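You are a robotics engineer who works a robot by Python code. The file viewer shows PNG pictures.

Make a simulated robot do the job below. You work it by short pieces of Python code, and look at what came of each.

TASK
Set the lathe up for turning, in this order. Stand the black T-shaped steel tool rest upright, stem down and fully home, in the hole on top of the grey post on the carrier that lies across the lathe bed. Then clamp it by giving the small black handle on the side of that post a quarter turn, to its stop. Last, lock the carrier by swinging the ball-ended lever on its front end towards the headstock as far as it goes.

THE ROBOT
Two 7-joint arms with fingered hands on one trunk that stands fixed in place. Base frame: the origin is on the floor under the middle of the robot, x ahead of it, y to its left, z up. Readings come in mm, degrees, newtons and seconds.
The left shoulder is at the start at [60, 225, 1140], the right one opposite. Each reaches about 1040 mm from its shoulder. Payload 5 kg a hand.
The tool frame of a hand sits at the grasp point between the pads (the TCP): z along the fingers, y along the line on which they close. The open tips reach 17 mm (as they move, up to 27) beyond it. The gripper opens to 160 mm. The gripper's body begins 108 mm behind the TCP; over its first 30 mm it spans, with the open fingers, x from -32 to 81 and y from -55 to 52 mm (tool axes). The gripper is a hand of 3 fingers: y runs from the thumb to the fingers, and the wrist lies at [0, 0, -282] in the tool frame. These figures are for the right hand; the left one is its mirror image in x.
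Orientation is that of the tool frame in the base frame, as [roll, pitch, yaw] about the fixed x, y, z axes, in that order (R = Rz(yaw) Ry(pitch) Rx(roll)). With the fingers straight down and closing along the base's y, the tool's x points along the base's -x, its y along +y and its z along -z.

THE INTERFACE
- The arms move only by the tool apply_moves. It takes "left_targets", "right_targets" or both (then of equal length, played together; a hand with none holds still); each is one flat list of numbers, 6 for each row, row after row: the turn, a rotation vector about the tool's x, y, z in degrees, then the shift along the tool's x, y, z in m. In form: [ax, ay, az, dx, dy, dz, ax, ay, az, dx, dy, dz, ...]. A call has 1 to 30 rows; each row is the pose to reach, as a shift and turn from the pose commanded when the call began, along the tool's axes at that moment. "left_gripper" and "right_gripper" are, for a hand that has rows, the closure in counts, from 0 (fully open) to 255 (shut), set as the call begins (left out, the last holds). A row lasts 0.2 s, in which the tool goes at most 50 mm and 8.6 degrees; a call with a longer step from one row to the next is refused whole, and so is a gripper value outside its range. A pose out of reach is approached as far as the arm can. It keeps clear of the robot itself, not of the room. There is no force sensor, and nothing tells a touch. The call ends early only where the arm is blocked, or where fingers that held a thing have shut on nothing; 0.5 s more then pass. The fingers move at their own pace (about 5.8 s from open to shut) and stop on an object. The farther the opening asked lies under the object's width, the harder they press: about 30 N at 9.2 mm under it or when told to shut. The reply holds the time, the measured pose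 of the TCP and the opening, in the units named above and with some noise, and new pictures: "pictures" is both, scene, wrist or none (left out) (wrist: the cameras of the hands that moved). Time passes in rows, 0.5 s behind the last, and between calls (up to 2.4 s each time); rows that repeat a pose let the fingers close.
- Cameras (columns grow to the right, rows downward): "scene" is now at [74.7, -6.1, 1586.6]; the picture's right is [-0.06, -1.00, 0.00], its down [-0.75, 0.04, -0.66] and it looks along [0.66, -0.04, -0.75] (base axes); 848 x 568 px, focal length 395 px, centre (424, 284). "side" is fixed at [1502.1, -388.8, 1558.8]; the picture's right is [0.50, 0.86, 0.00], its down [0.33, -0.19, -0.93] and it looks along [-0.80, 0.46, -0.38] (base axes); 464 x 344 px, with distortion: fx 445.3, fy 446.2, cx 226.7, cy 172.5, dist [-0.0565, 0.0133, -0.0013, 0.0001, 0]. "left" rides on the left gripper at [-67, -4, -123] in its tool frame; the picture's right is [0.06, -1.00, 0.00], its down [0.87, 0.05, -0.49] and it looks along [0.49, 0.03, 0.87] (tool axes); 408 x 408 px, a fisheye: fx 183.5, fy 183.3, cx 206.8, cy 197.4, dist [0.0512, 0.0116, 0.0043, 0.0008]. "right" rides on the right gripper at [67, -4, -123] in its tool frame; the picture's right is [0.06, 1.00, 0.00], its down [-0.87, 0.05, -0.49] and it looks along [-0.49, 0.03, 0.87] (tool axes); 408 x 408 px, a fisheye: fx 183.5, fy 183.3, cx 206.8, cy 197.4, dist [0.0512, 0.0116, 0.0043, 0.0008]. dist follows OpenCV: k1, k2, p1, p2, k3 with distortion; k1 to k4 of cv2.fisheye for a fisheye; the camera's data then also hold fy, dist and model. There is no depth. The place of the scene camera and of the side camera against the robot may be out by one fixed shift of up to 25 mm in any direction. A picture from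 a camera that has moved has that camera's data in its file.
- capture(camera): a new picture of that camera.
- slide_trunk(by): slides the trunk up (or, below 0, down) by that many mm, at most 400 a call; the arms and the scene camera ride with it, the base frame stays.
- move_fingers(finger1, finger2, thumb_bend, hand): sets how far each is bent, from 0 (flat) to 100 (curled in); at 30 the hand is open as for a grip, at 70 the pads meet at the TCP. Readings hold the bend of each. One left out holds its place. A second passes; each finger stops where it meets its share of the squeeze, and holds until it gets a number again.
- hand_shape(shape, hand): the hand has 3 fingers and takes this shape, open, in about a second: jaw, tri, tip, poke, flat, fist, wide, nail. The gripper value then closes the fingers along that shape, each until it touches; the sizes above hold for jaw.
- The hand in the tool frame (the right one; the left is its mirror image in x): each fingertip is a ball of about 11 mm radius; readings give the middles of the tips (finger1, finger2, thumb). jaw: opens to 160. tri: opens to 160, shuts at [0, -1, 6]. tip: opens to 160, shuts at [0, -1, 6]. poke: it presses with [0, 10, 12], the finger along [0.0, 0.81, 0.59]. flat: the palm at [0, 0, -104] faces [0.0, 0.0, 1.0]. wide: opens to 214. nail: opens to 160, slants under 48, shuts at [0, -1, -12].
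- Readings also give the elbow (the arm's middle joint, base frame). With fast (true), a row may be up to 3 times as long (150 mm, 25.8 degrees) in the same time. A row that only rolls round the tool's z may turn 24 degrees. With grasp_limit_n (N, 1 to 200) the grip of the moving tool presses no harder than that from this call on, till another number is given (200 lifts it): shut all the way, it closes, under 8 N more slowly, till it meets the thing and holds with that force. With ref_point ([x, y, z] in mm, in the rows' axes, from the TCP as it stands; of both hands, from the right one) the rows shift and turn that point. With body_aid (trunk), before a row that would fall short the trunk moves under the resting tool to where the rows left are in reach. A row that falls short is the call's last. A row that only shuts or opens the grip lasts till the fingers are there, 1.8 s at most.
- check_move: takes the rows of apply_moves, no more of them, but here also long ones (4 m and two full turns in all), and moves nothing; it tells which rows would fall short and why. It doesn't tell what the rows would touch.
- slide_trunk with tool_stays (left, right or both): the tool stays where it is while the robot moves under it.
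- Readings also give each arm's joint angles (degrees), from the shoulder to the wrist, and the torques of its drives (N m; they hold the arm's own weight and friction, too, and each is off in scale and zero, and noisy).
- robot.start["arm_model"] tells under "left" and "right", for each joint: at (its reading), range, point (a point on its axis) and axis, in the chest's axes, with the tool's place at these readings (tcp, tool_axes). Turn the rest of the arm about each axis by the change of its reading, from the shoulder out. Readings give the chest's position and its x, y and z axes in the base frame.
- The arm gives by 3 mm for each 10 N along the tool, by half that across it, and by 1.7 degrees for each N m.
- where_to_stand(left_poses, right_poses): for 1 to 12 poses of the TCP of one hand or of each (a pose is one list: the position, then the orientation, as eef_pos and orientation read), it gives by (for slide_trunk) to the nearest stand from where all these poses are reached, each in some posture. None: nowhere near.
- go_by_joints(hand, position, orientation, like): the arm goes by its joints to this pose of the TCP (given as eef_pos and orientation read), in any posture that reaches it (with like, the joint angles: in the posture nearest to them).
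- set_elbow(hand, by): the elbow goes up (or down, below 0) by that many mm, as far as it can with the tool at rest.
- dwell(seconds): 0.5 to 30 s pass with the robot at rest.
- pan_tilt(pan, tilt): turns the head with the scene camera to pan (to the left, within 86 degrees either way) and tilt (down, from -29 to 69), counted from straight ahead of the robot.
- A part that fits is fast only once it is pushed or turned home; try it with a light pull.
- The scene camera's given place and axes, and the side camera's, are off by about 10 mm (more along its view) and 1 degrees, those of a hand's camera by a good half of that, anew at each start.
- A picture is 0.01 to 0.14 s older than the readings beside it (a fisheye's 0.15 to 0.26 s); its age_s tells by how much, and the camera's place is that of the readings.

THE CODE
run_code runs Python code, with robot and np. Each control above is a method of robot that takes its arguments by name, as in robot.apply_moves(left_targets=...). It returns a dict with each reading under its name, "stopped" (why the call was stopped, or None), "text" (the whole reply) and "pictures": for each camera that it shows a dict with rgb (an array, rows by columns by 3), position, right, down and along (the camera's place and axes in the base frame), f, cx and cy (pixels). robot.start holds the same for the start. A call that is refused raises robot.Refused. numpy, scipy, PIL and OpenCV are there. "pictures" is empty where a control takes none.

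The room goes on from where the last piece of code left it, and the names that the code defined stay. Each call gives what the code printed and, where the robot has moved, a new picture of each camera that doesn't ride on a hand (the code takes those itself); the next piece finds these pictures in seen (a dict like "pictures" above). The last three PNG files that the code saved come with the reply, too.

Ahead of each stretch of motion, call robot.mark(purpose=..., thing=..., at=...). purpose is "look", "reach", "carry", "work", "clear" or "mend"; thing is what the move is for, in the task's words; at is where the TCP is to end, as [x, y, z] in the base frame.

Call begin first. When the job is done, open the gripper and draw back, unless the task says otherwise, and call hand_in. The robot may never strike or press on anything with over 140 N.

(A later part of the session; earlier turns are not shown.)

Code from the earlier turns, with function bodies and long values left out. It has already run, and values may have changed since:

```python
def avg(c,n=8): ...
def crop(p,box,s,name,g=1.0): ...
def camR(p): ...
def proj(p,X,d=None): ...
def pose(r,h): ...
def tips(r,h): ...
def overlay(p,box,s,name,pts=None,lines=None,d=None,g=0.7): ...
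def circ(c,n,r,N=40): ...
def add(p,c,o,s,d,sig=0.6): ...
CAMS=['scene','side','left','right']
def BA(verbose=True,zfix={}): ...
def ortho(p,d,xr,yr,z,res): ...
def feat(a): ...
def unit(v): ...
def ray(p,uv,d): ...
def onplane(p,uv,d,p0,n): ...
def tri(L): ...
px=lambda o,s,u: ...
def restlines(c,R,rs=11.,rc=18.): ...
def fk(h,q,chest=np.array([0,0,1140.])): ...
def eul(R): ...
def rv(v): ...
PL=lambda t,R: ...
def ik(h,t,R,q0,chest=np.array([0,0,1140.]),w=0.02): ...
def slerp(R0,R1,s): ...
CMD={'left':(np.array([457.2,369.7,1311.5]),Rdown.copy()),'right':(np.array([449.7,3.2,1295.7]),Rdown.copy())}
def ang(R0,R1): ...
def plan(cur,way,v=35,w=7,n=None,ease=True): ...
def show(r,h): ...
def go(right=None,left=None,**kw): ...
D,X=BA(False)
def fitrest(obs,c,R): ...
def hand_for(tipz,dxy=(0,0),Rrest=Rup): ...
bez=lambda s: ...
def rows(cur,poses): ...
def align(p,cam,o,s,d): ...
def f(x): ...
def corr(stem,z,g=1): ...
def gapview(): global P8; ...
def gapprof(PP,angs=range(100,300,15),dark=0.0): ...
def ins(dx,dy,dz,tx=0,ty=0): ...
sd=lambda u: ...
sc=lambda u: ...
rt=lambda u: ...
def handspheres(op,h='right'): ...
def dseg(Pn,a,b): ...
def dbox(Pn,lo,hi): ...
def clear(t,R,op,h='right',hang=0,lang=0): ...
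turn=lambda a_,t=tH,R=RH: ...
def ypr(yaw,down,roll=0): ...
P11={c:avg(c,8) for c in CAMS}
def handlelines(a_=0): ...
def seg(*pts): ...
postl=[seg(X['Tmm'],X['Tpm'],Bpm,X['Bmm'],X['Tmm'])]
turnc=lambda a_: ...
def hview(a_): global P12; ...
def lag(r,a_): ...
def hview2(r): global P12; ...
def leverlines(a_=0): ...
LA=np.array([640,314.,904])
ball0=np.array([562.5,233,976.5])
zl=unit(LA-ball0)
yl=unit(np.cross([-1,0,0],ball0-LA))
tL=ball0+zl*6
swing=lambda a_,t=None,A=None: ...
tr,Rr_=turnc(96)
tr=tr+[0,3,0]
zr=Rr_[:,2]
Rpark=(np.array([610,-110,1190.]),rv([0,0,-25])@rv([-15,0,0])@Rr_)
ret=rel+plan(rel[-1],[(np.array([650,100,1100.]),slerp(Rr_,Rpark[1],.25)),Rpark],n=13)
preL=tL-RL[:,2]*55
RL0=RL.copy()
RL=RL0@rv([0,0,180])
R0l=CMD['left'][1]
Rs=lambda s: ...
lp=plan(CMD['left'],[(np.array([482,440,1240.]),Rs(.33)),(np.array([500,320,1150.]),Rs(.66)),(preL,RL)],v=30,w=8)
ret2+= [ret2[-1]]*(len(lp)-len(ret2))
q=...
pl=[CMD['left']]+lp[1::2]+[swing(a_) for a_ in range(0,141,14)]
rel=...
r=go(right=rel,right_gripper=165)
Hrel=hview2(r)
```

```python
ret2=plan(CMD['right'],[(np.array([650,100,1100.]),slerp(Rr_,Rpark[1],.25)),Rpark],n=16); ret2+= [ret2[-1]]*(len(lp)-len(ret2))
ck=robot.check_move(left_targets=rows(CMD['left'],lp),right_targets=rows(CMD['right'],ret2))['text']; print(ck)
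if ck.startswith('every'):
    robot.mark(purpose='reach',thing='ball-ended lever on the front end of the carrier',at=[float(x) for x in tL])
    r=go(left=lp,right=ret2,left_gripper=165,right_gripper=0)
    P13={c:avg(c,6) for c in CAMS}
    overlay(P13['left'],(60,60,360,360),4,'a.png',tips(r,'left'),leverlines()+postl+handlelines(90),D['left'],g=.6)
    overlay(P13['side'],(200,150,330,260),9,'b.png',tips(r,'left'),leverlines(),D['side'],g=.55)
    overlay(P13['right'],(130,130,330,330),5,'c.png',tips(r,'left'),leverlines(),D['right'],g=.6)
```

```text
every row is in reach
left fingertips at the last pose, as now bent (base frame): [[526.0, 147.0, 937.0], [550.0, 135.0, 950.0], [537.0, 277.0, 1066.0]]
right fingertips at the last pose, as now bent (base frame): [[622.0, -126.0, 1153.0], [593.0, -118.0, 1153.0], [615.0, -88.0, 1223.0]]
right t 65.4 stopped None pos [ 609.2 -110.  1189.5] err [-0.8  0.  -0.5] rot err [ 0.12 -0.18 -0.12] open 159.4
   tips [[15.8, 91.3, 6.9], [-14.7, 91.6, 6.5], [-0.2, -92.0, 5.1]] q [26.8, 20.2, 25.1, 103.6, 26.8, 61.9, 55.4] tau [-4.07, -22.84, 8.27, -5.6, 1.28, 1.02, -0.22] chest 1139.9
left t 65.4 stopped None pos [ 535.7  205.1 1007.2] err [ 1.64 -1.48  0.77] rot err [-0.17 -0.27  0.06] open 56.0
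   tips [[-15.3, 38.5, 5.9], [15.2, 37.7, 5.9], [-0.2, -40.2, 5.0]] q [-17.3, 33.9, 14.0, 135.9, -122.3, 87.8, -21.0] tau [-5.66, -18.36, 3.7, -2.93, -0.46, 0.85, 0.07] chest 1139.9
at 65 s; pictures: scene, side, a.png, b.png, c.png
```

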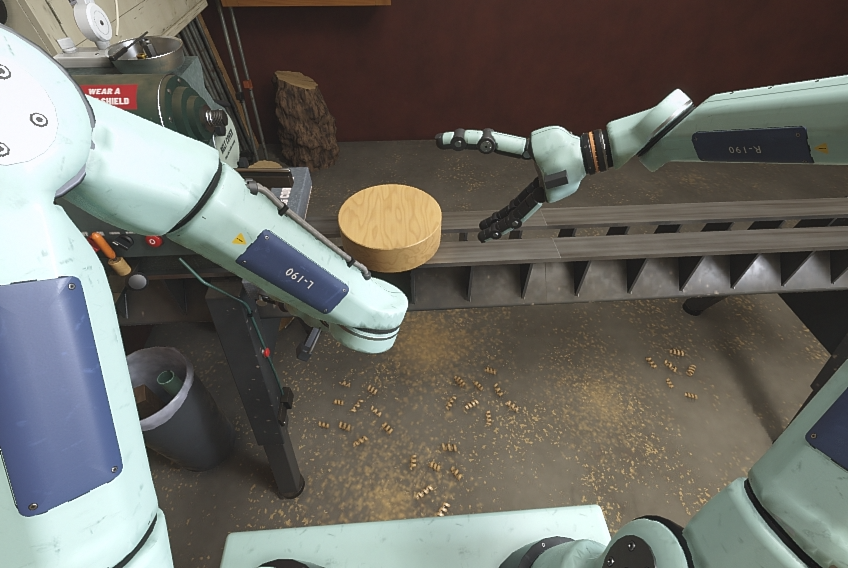

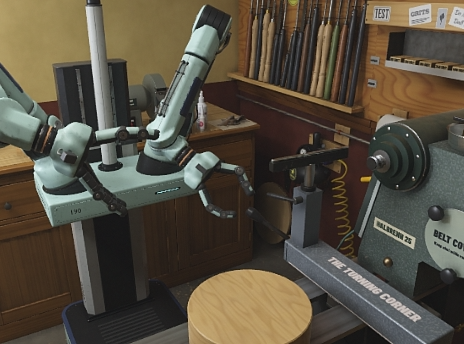

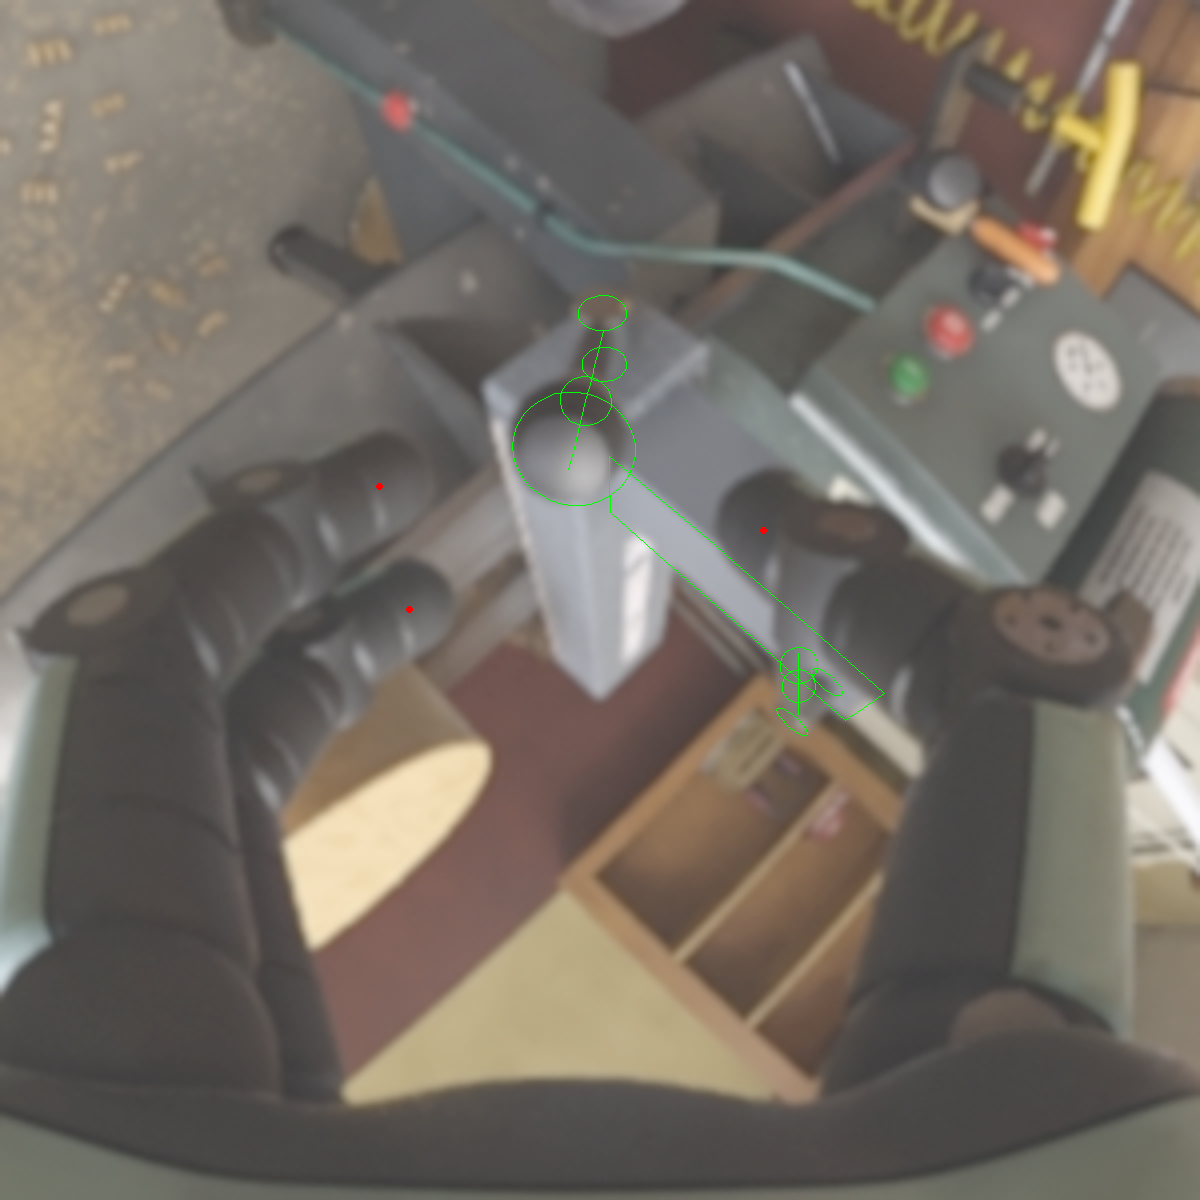

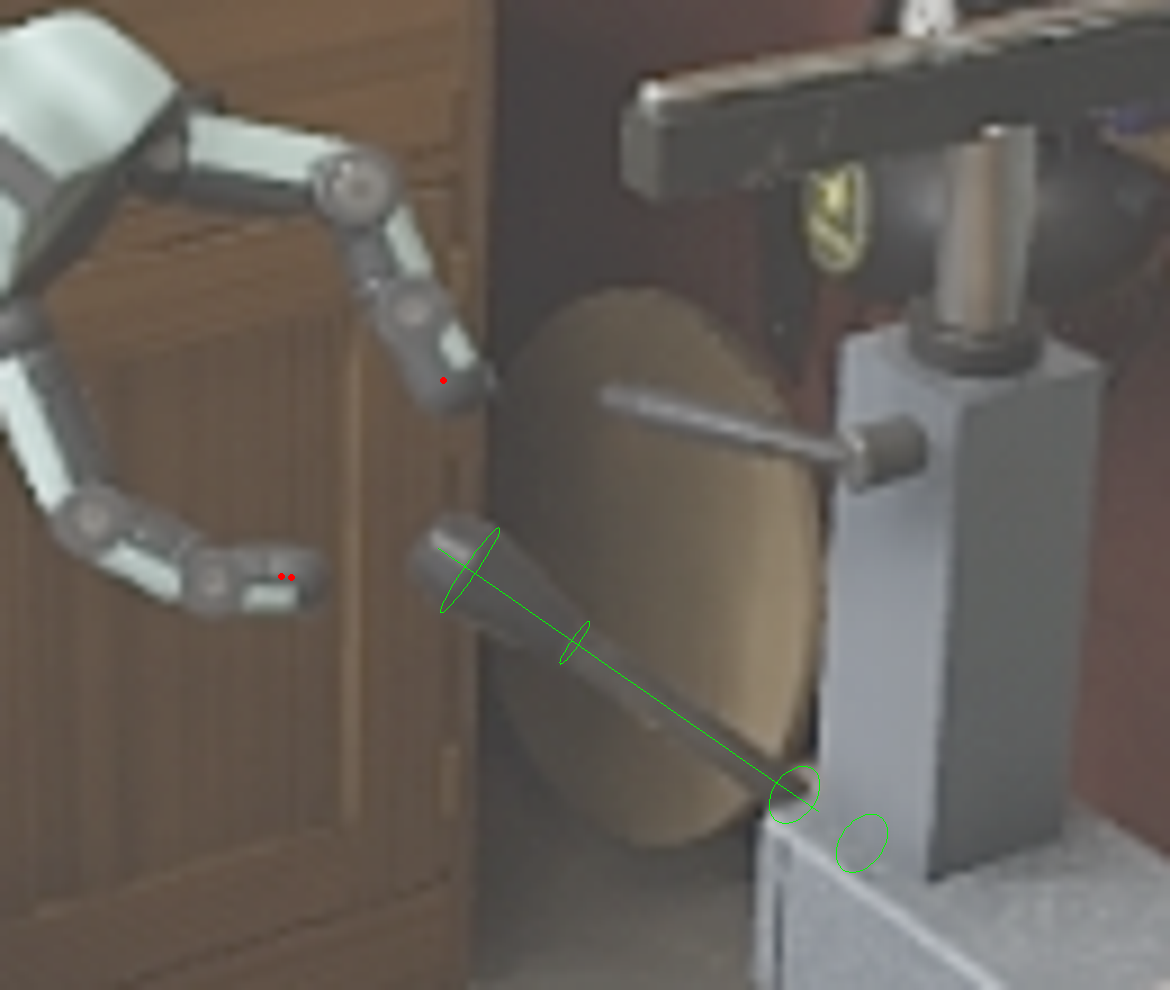

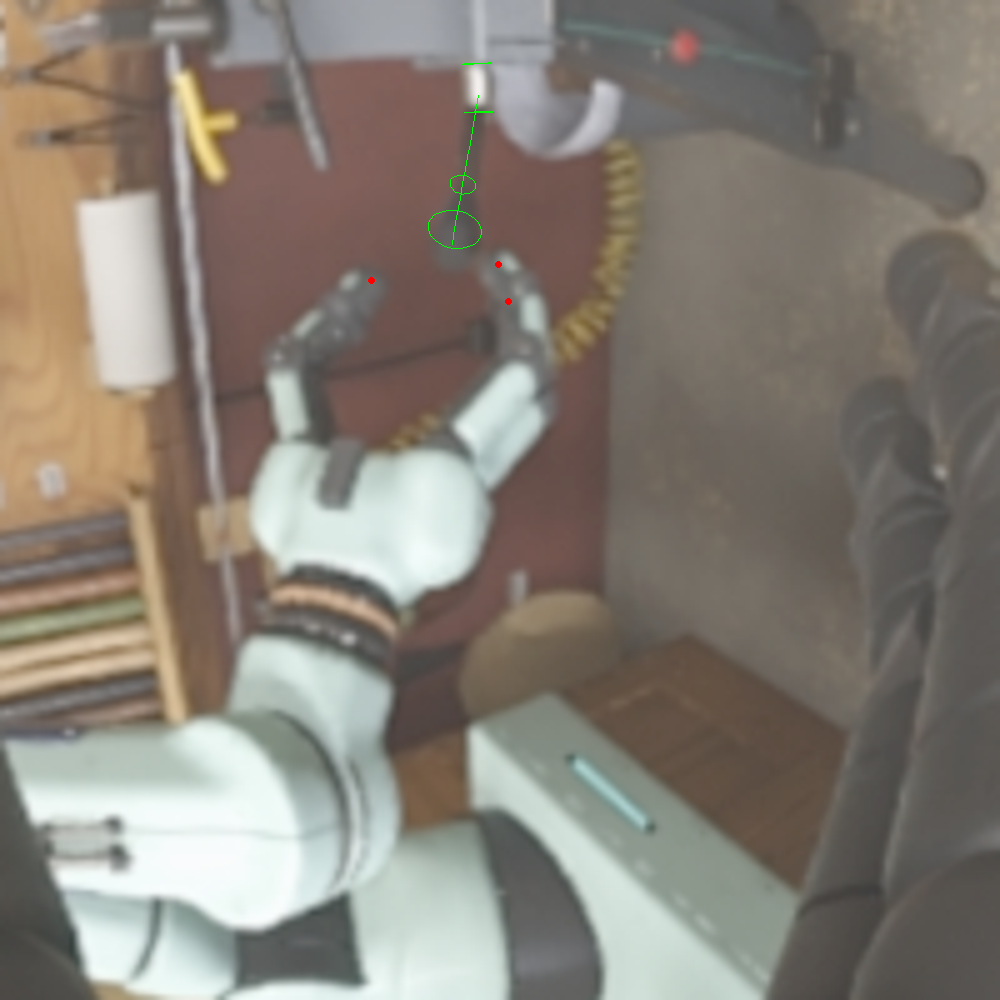

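```python
offL=np.array([1.5,-0.8,0.6]); tLc=tL-offL-RL[:,1]*2; LAc=LA-offL
r=go(left=plan(CMD['left'],[(tLc,RL)],v=14),left_gripper=185)
r=go(left=[CMD['left']]*2,left_gripper=255,grasp_limit_n=25)
def lview(a_):
    global P13
    P13={c:avg(c,6) for c in CAMS}
    overlay(P13['left'],(60,60,360,360),3,'a.png',tips(r,'left'),leverlines(a_),D['left'],g=.6)
    overlay(P13['side'],(230,140,380,260),8,'b.png',tips(r,'left'),leverlines(a_)+postl,D['side'],g=.55)
    overlay(P13['scene'],(100,200,330,360),5,'c.png',tips(r,'left'),leverlines(a_),D['scene'],g=.6)
lview(0)
```

```text
left t 66.9 stopped None pos [566.6 237.7 974.7] err [ 2.12 -1.22  0.72] rot err [-0.22 -0.36  0.06] open 44.1
   tips [[-15.4, 31.8, 6.5], [15.5, 32.1, 5.6], [-0.1, -33.2, 4.8]] q [-12.7, 37.1, 9.9, 133.9, -129.0, 83.9, -18.2] tau [-6.26, -20.73, 3.59, -2.68, -0.48, 0.87, 0.07] chest 1139.9
left t 69.2 stopped None pos [567.  238.1 974.6] err [ 2.52 -0.82  0.62] rot err [-0.22 -0.36  0.06] open 15.9
   tips [[-15.7, 19.0, 6.1], [14.9, 13.3, 6.1], [-0.5, -18.7, 4.4]] q [-12.6, 37.0, 9.9, 133.9, -129.1, 83.8, -18.1] tau [-6.72, -19.43, 4.12, -2.1, -0.32, 0.73, 0.05] chest 1139.9
at 69 s; pictures: scene, side, a.png, b.png, c.png
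```

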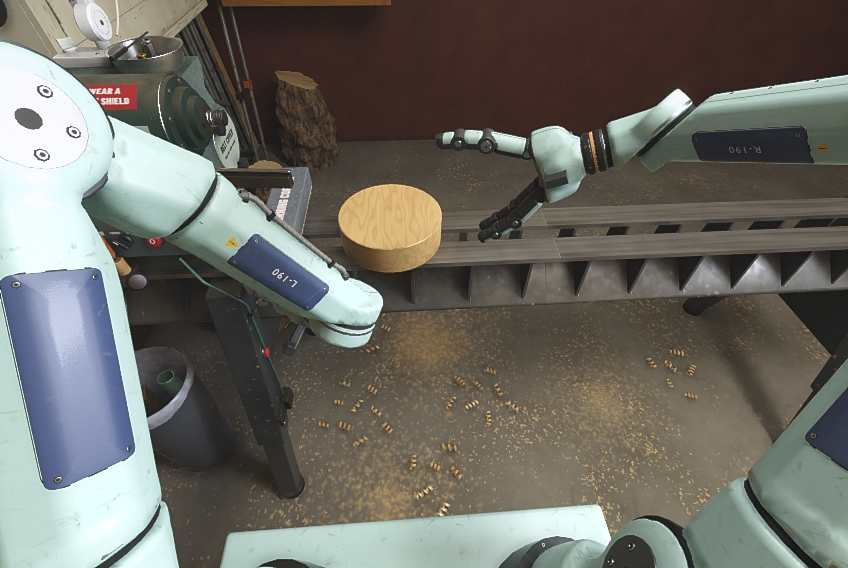

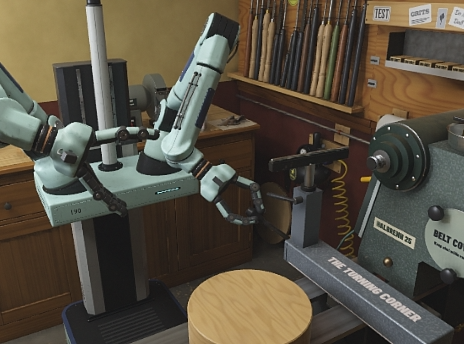

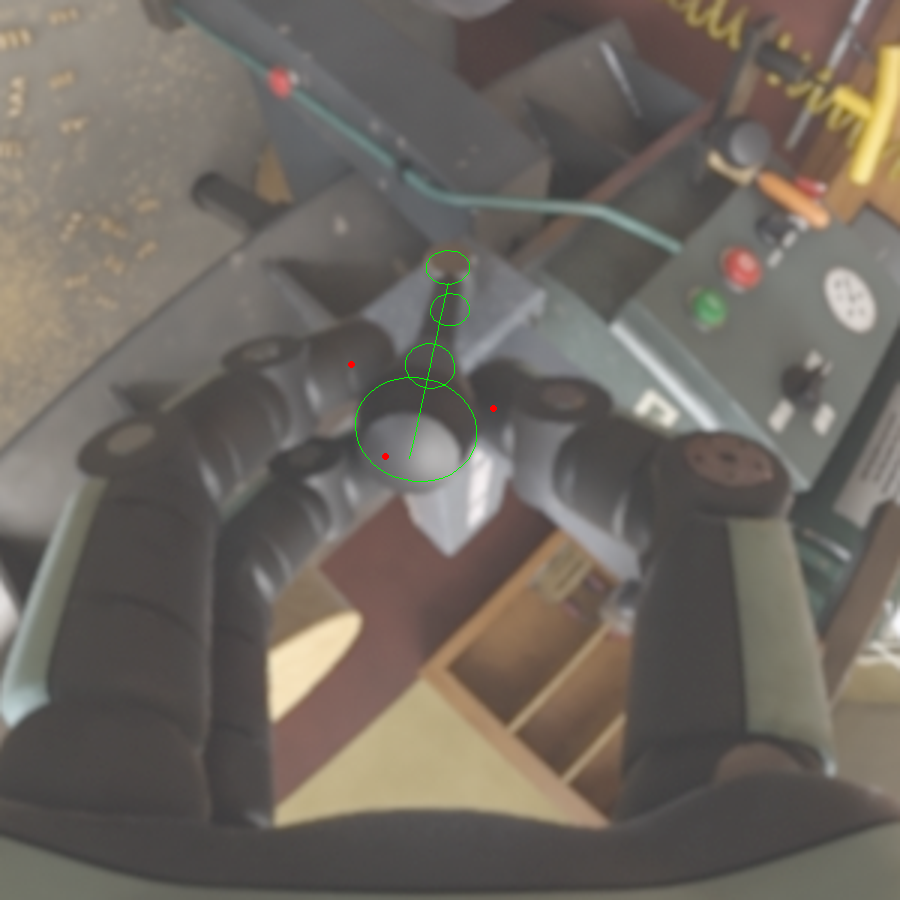

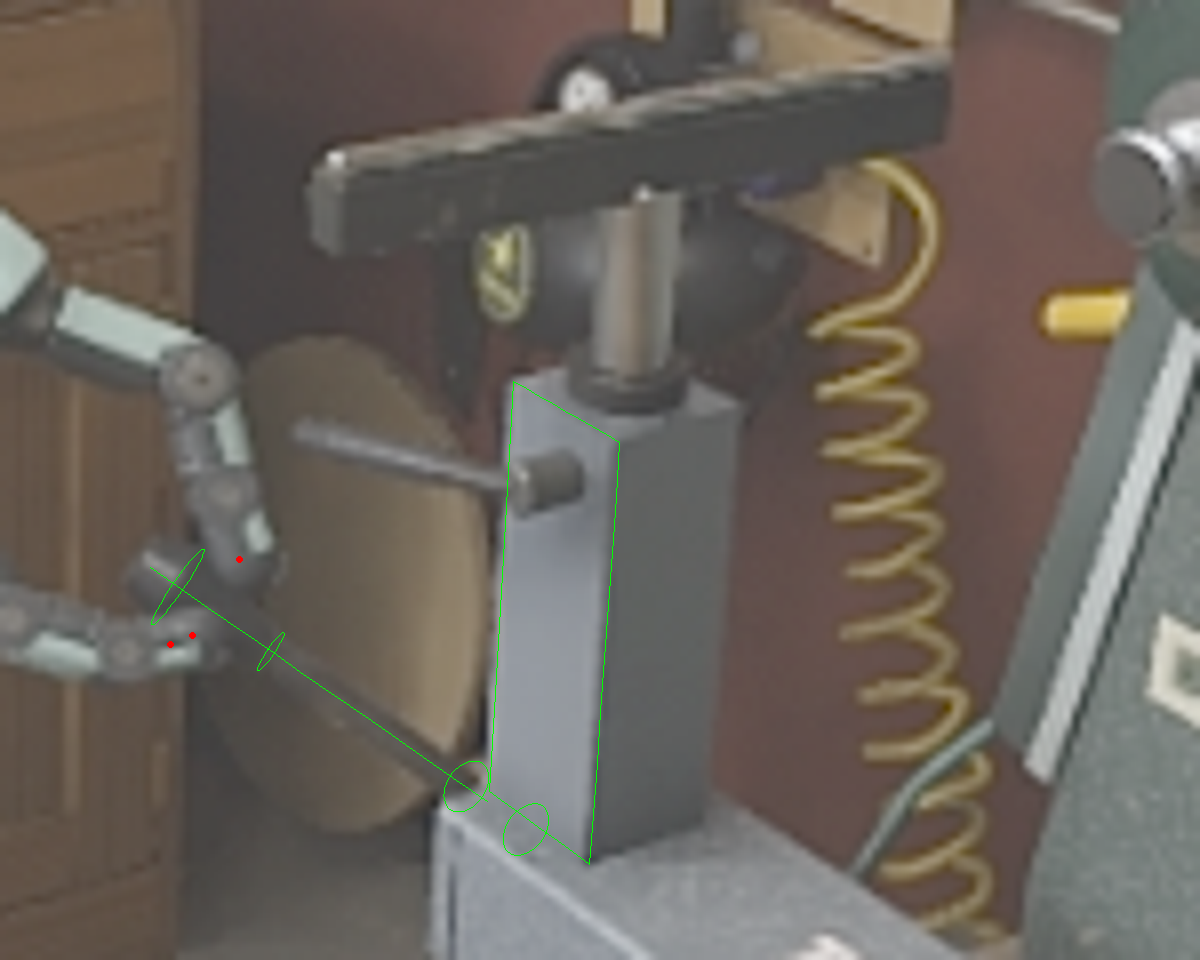

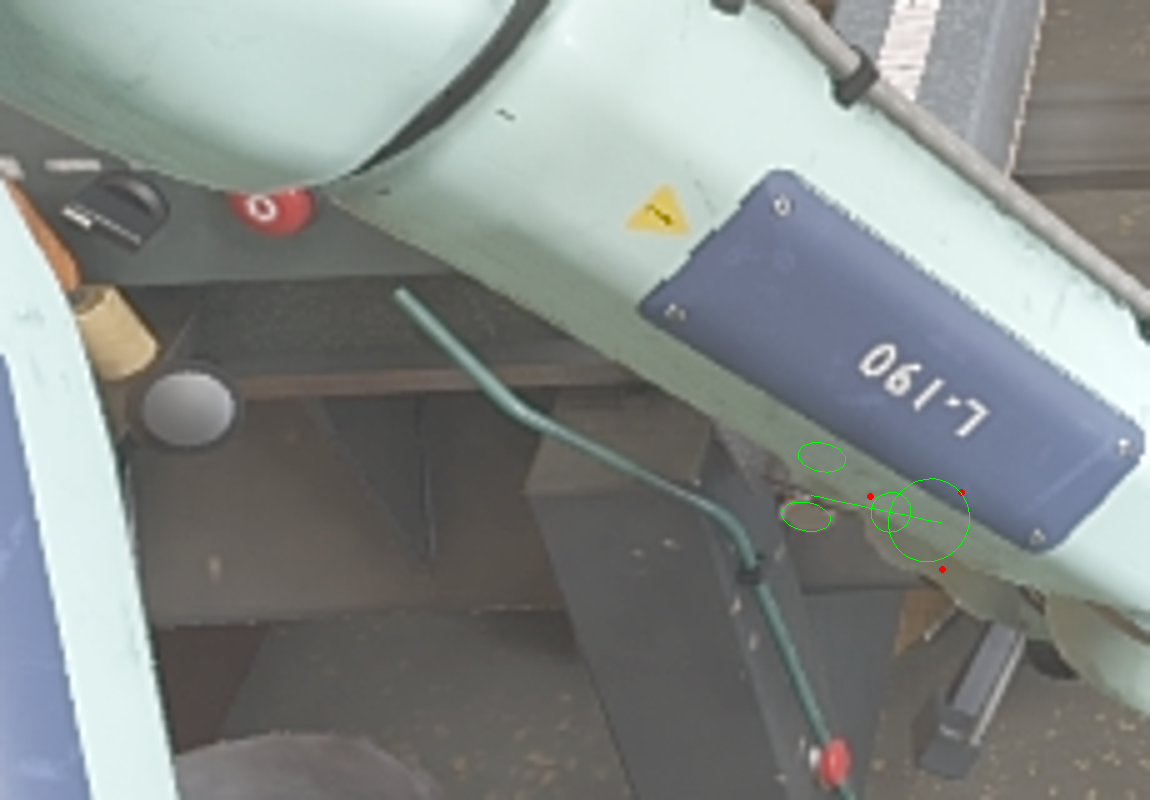

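```python
sw=lambda a_:swing(a_,tLc,LAc)
def lagL(r,a_):
    e=pose(r,'left')[0]-CMD['left'][0]-offL; tg_=unit(sw(a_+1)[0]-sw(a_)[0]); rad=sw(a_)[0]-LAc; rad[0]=0
    print('lag',-e@tg_,'radial',e@unit(rad)); return -e@tg_
robot.mark(purpose='work',thing='ball-ended lever on the front end of the carrier',at=[float(x) for x in sw(95)[0]])
r=go(left=[sw(a_) for a_ in (2,6,12,18,24,30,36,42,48,54,59,62)]); lagL(r,62)
lview(62)
```

```text
left t 73.2 stopped None pos [ 567.   337.1 1003.5] err [ 2.52 -4.4  -0.03] rot err [-0.25 -0.06 -0.27] open 15.3
   tips [[-15.2, 21.0, 6.3], [15.4, 14.0, 6.6], [-0.4, -15.3, 2.8]] q [78.0, 21.7, 63.4, 128.5, -44.7, 11.3, -75.9] tau [-0.11, -20.8, 4.01, -4.77, -0.21, -0.12, 0.0] chest 1140.1
lag 3.30181269083277 radial -1.5392142907649304
at 73 s; pictures: scene, side, a.png, b.png, c.png
```

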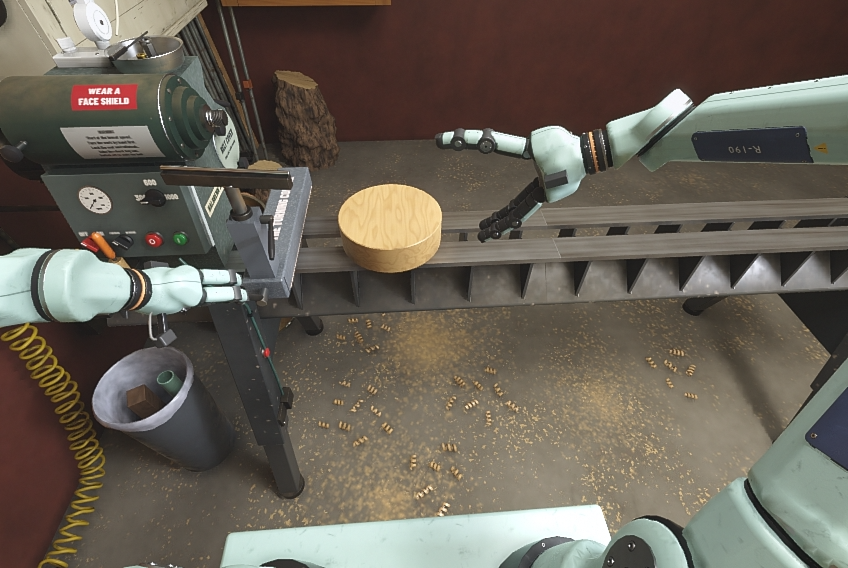

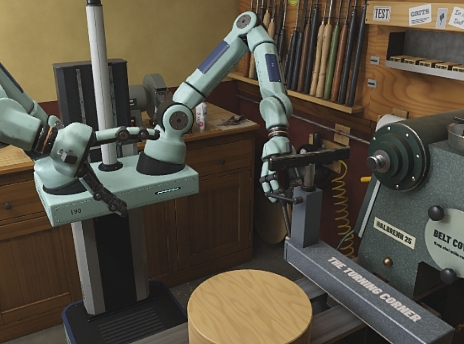

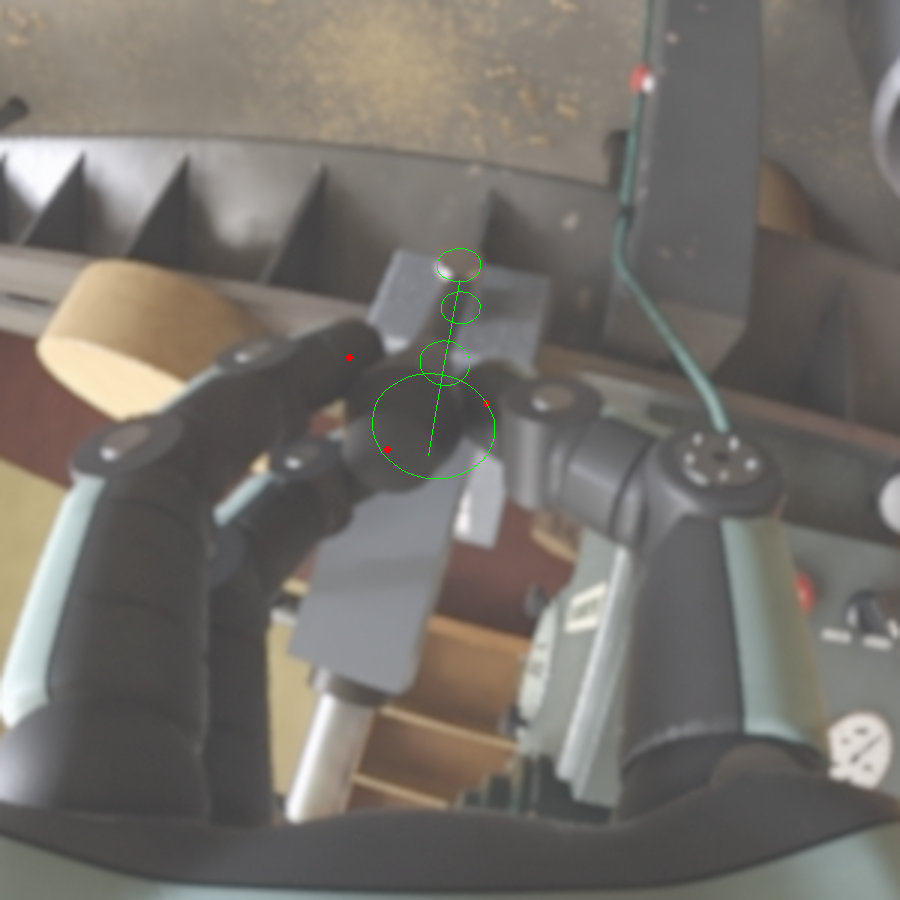

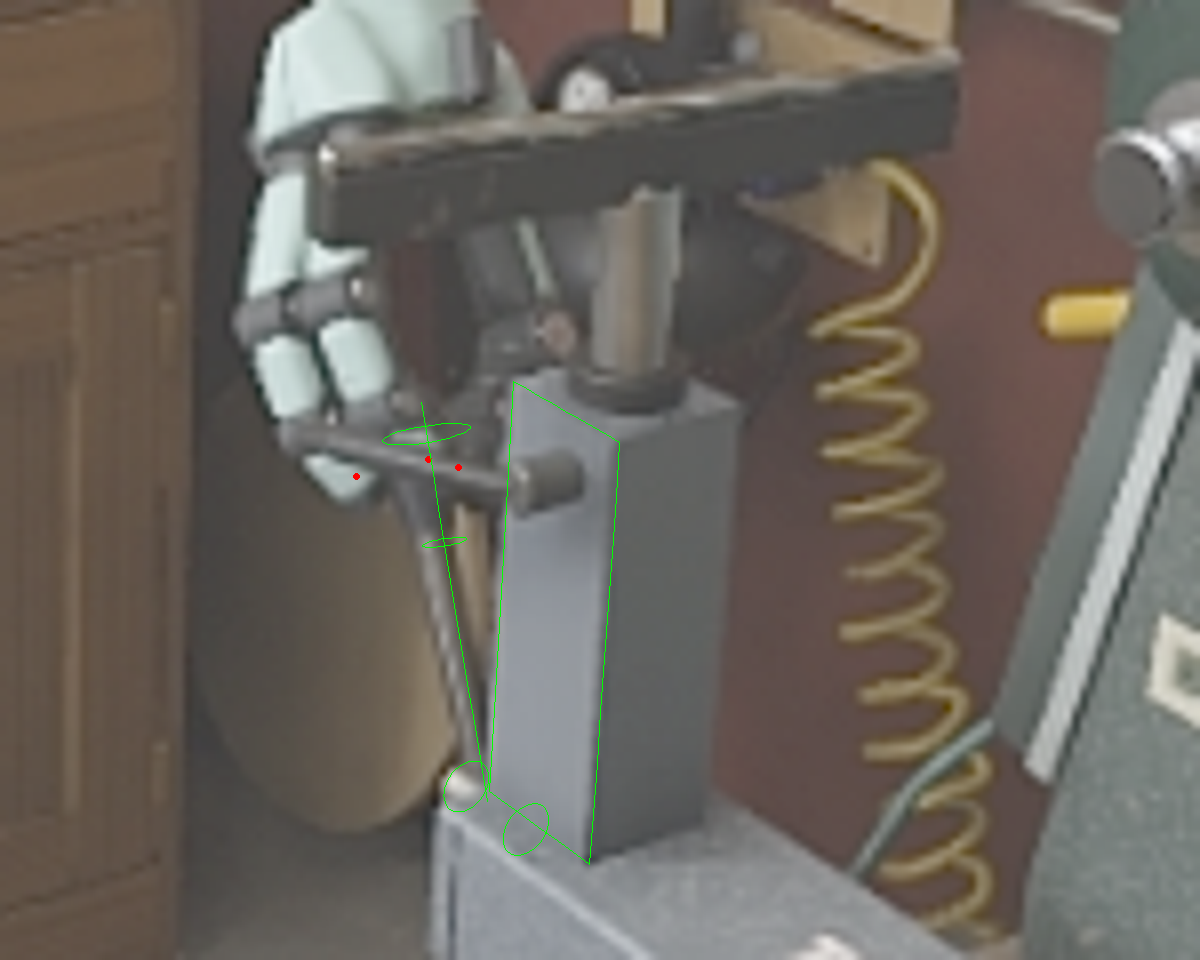

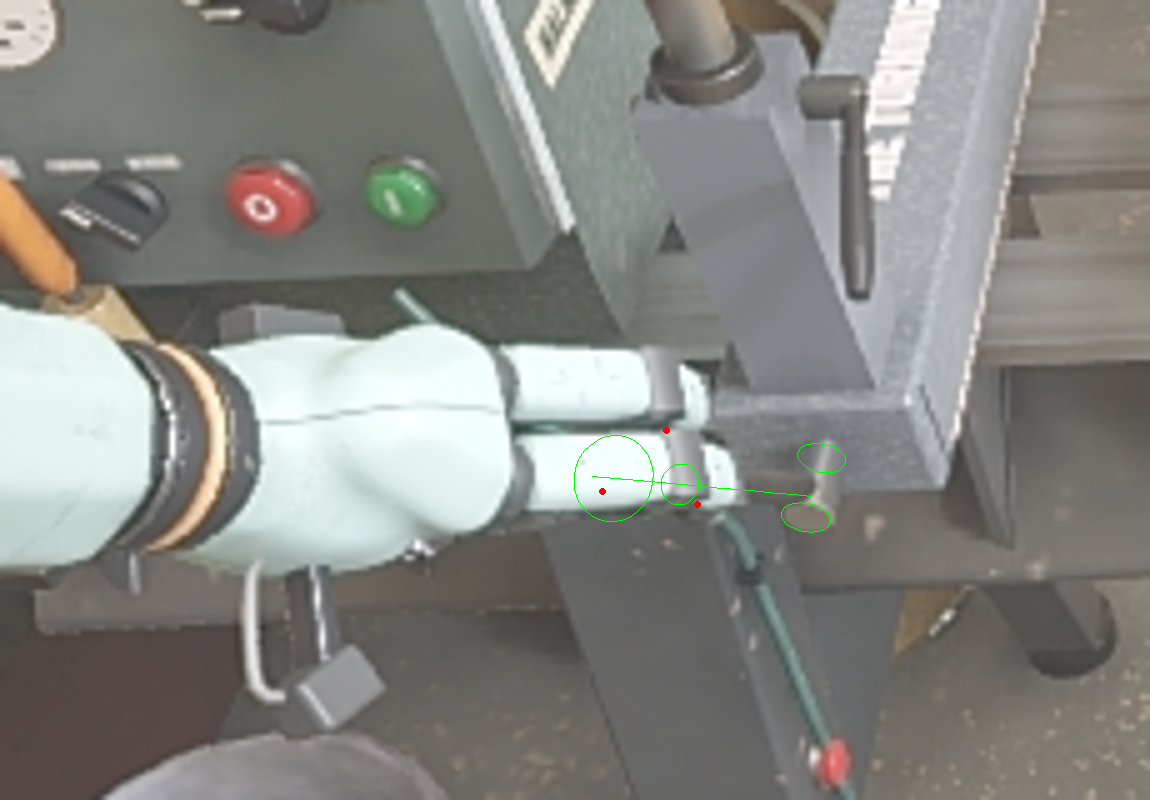

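```python
print(r['text'])
A=Hrel['side']['rgb']; B=P13['side']['rgb']
crop(np.hstack([A[135:260,260:360],B[135:260,260:360]]),(0,0,200,125),8,'a.png',.55)
A=P11['scene']['rgb']; B=P13['scene']['rgb']
crop(np.vstack([A[155:235,150:320],B[155:235,150:320]]),(0,0,170,160),8,'b.png',.6)
crop(P13['right'],(110,80,290,260),6,'c.png',.6)
```

```text
t: 73.2
left_eef_pos: [567.0, 337.1, 1003.5]
left_orientation: [155.8, -33.1, 13.5]
left_opening: 15.3
left_shape: jaw
left_bend: [65.0, 69.0, 67.0]
left_fingertips: [[-15.2, 21.0, 6.3], [15.4, 14.0, 6.6], [-0.4, -15.3, 2.8]]
left_joint angles: [78.0, 21.7, 63.4, 128.5, -44.7, 11.3, -75.9]
left_joint torques: [-0.11, -20.8, 4.01, -4.77, -0.21, -0.12, 0.0]
left_elbow: [127.5, 496.0, 1432.1]
right_eef_pos: [610.4, -109.1, 1191.0]
right_orientation: [-117.1, -0.8, -15.2]
right_opening: 159.4
right_shape: jaw
right_bend: [30.0, 30.0, 30.0]
right_fingertips: [[15.8, 91.3, 6.9], [-14.7, 91.6, 6.5], [-0.2, -92.0, 5.1]]
right_joint angles: [26.8, 20.3, 25.1, 103.5, 26.7, 61.9, 55.4]
right_joint torques: [-4.19, -24.07, 7.58, -5.44, 1.38, 0.84, -0.08]
right_elbow: [221.6, -409.3, 1460.5]
left joints allow a turn about the tool's z of: [120.0, -350.0]
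trunk travel left (down, up): [-528.0, 62.0]
chest position: [-0.4, 0.3, 1140.1]
chest axes: [[1.0, -0.0003, -0.0007], [0.0003, 1.0, -0.0002], [0.0007, 0.0002, 1.0]]
head pan, tilt: [-3.4, 48.5]
at 73 s; pictures: a.png, b.png, c.png
```

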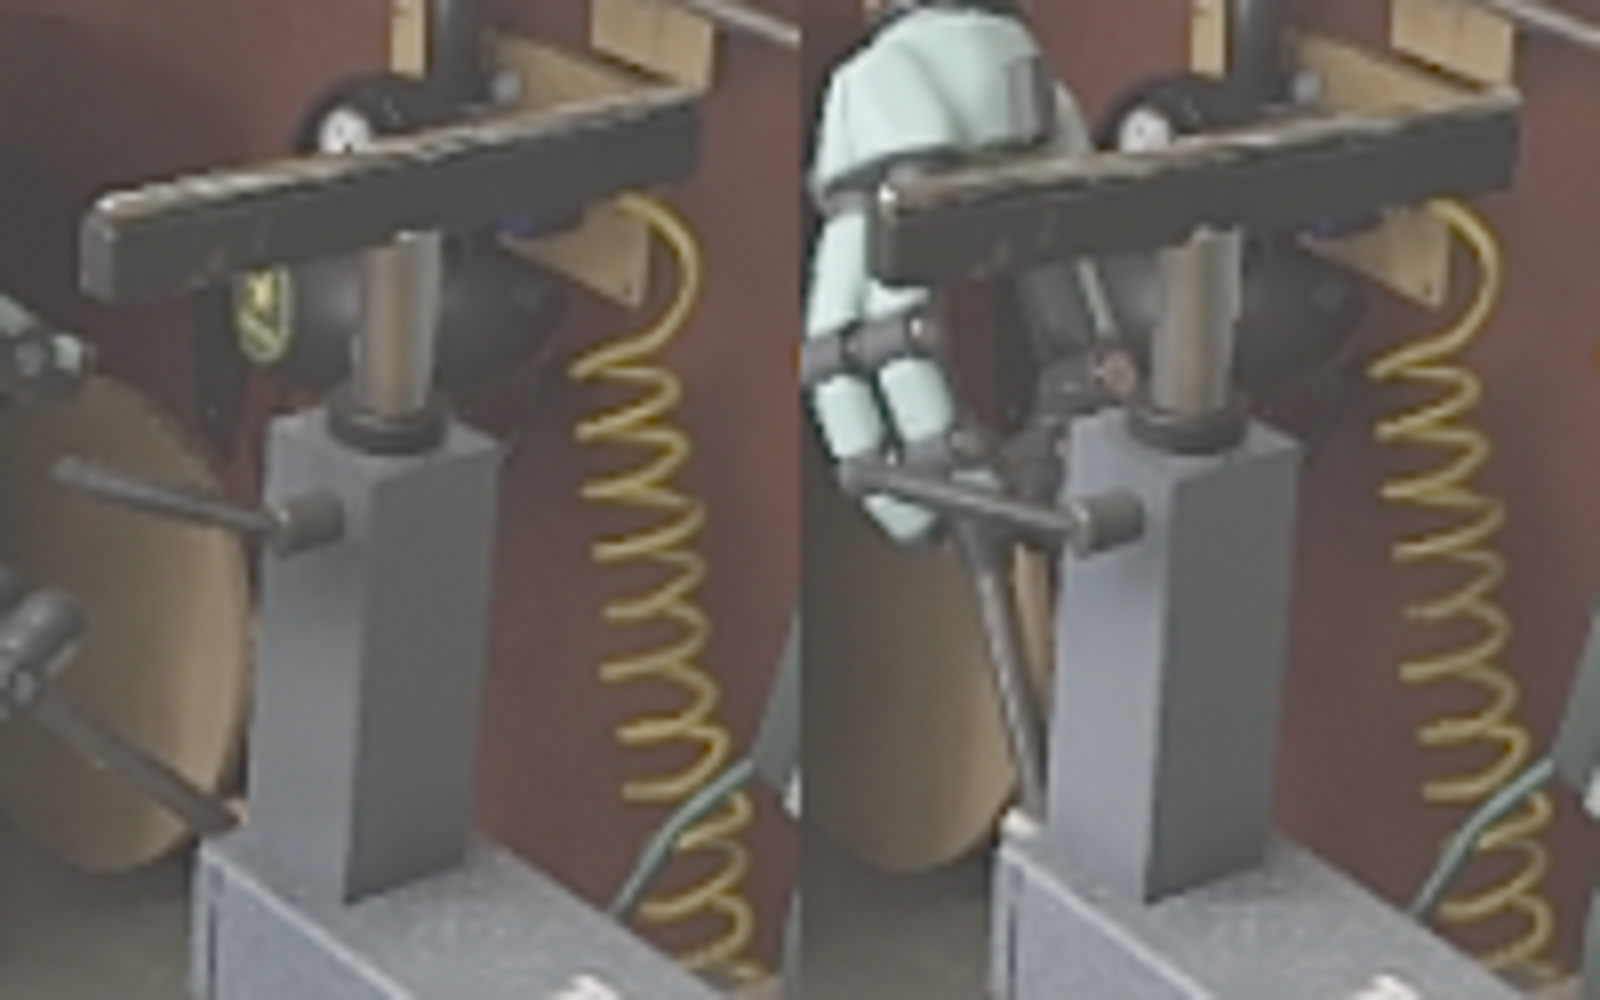

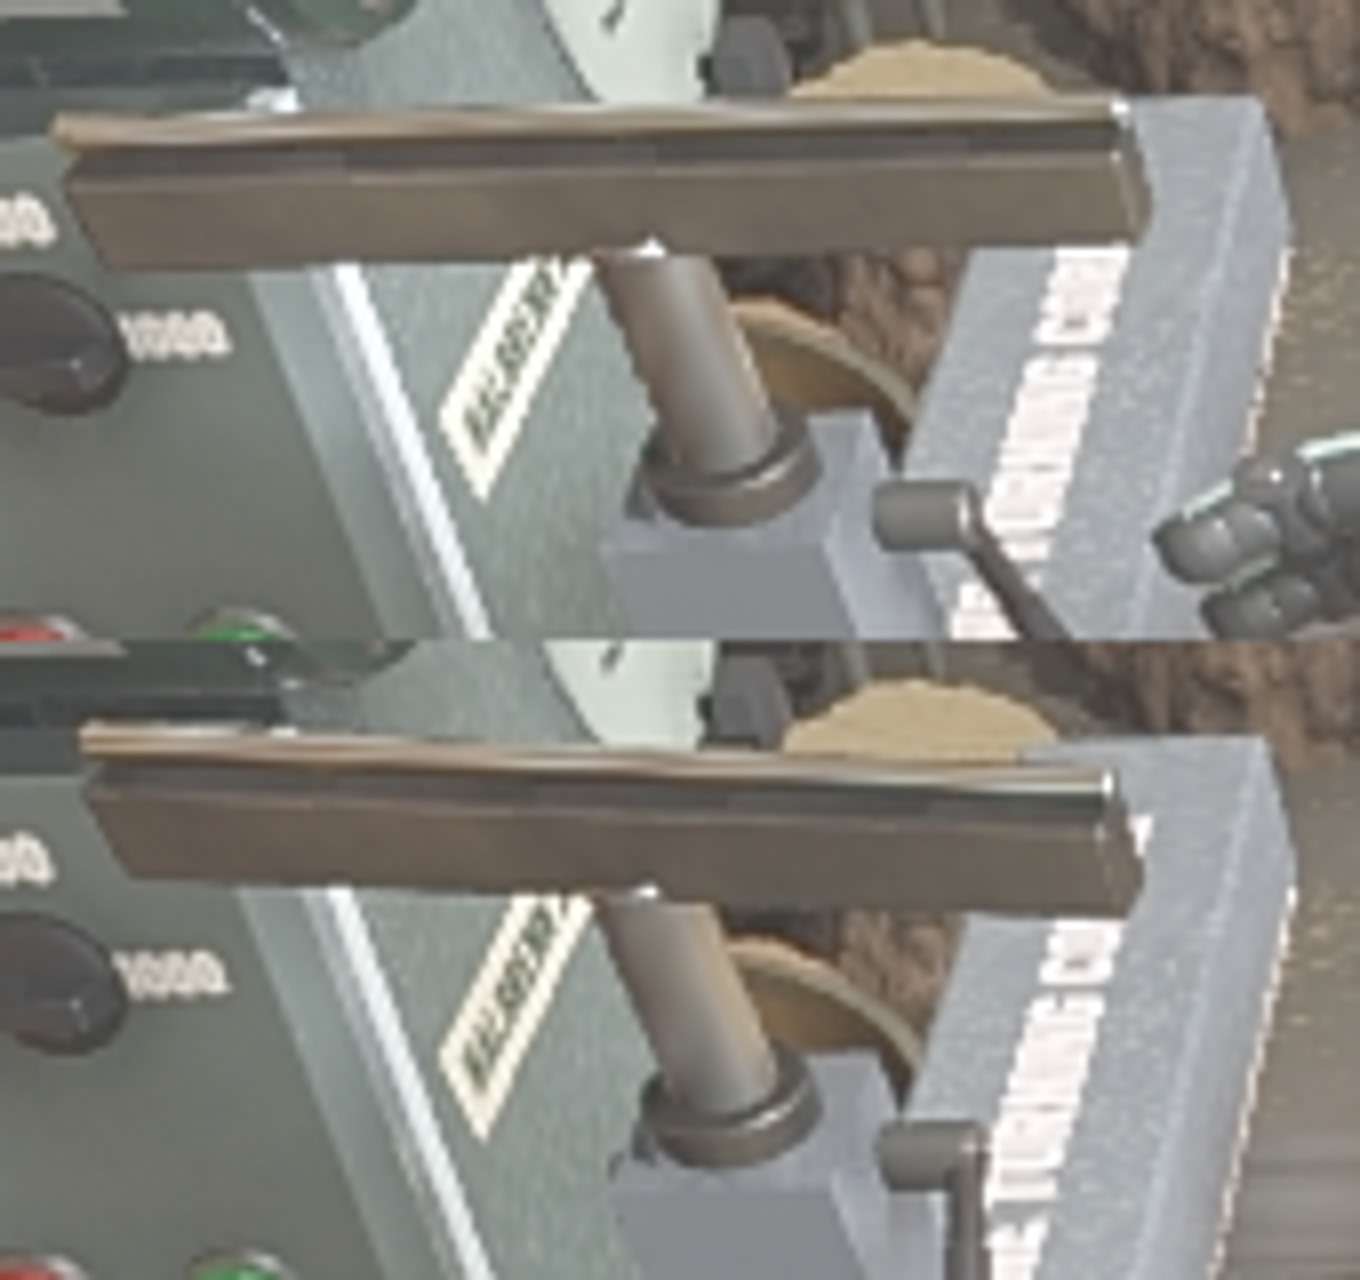

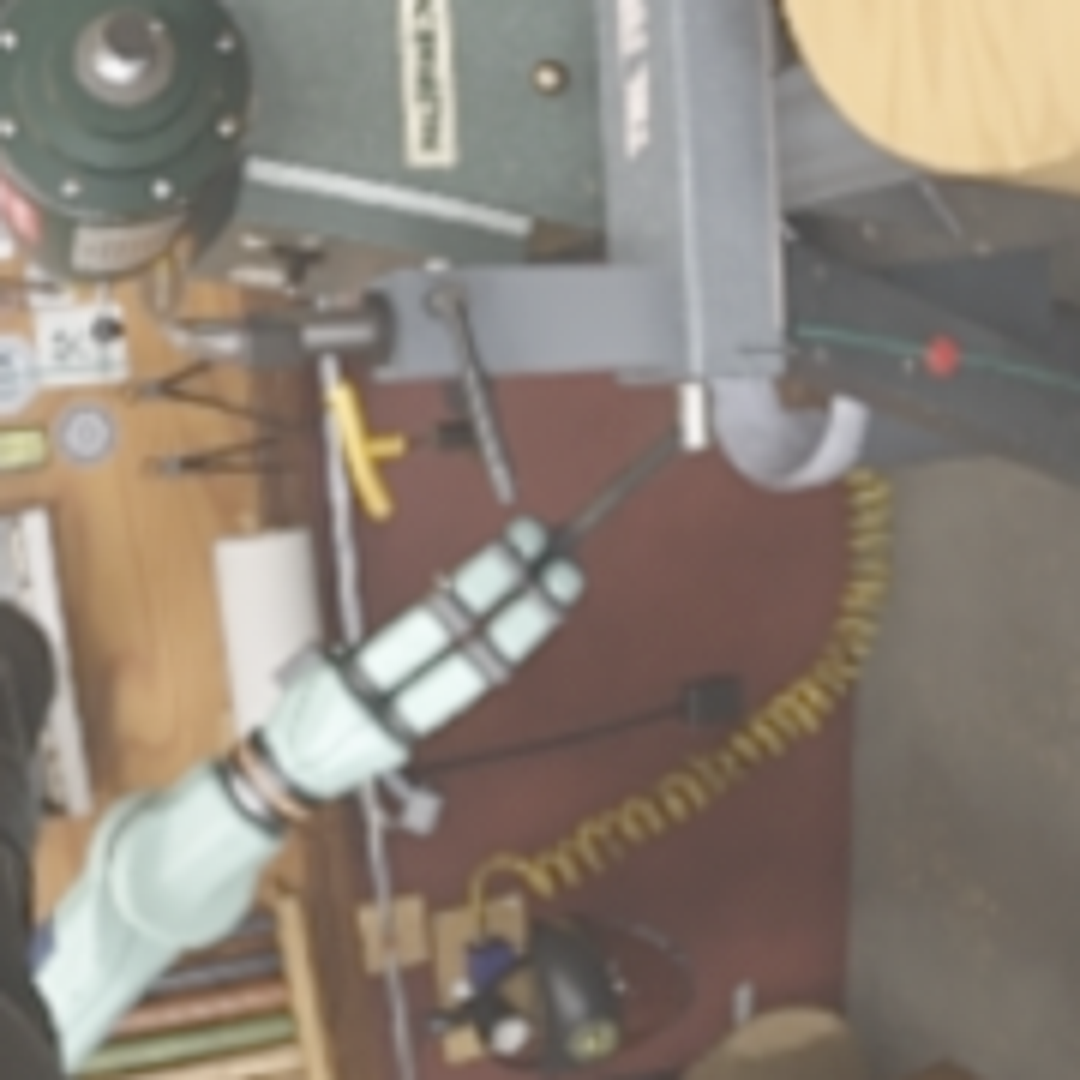

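```python
print(robot.check_move(left_targets=rows(CMD['left'],[sw(a_) for a_ in range(66,141,5)]))['text'])
r=go(left=[sw(a_) for a_ in (64,68,72,76,80)]); a_=80; l=lagL(r,80)
if l<6 and not r['stopped']:
    r=go(left=[sw(a_) for a_ in (83,87,91,94)]); a_=94; l=lagL(r,94)
lview(a_-7)
```

```text
every row is in reach
left fingertips at the last pose, as now bent (base frame): [[556.0, 405.0, 928.0], [580.0, 422.0, 920.0], [567.0, 414.0, 890.0]]
left t 74.8 stopped None pos [565.9 360.1 993.1] err [  1.42 -11.04   2.72] rot err [-0.   -0.12 -0.54] open 14.2
   tips [[-15.9, 24.9, 8.9], [15.3, 17.8, 6.8], [-0.7, -12.2, 1.8]] q [92.9, 45.1, 78.3, 120.6, -41.6, 27.2, -92.8] tau [7.66, -23.51, 3.37, -7.15, -1.02, -0.71, 0.17] chest 1139.1
lag 9.709714225480463 radial -3.7863263305591954
at 75 s; pictures: scene, side, a.png, b.png, c.png
```

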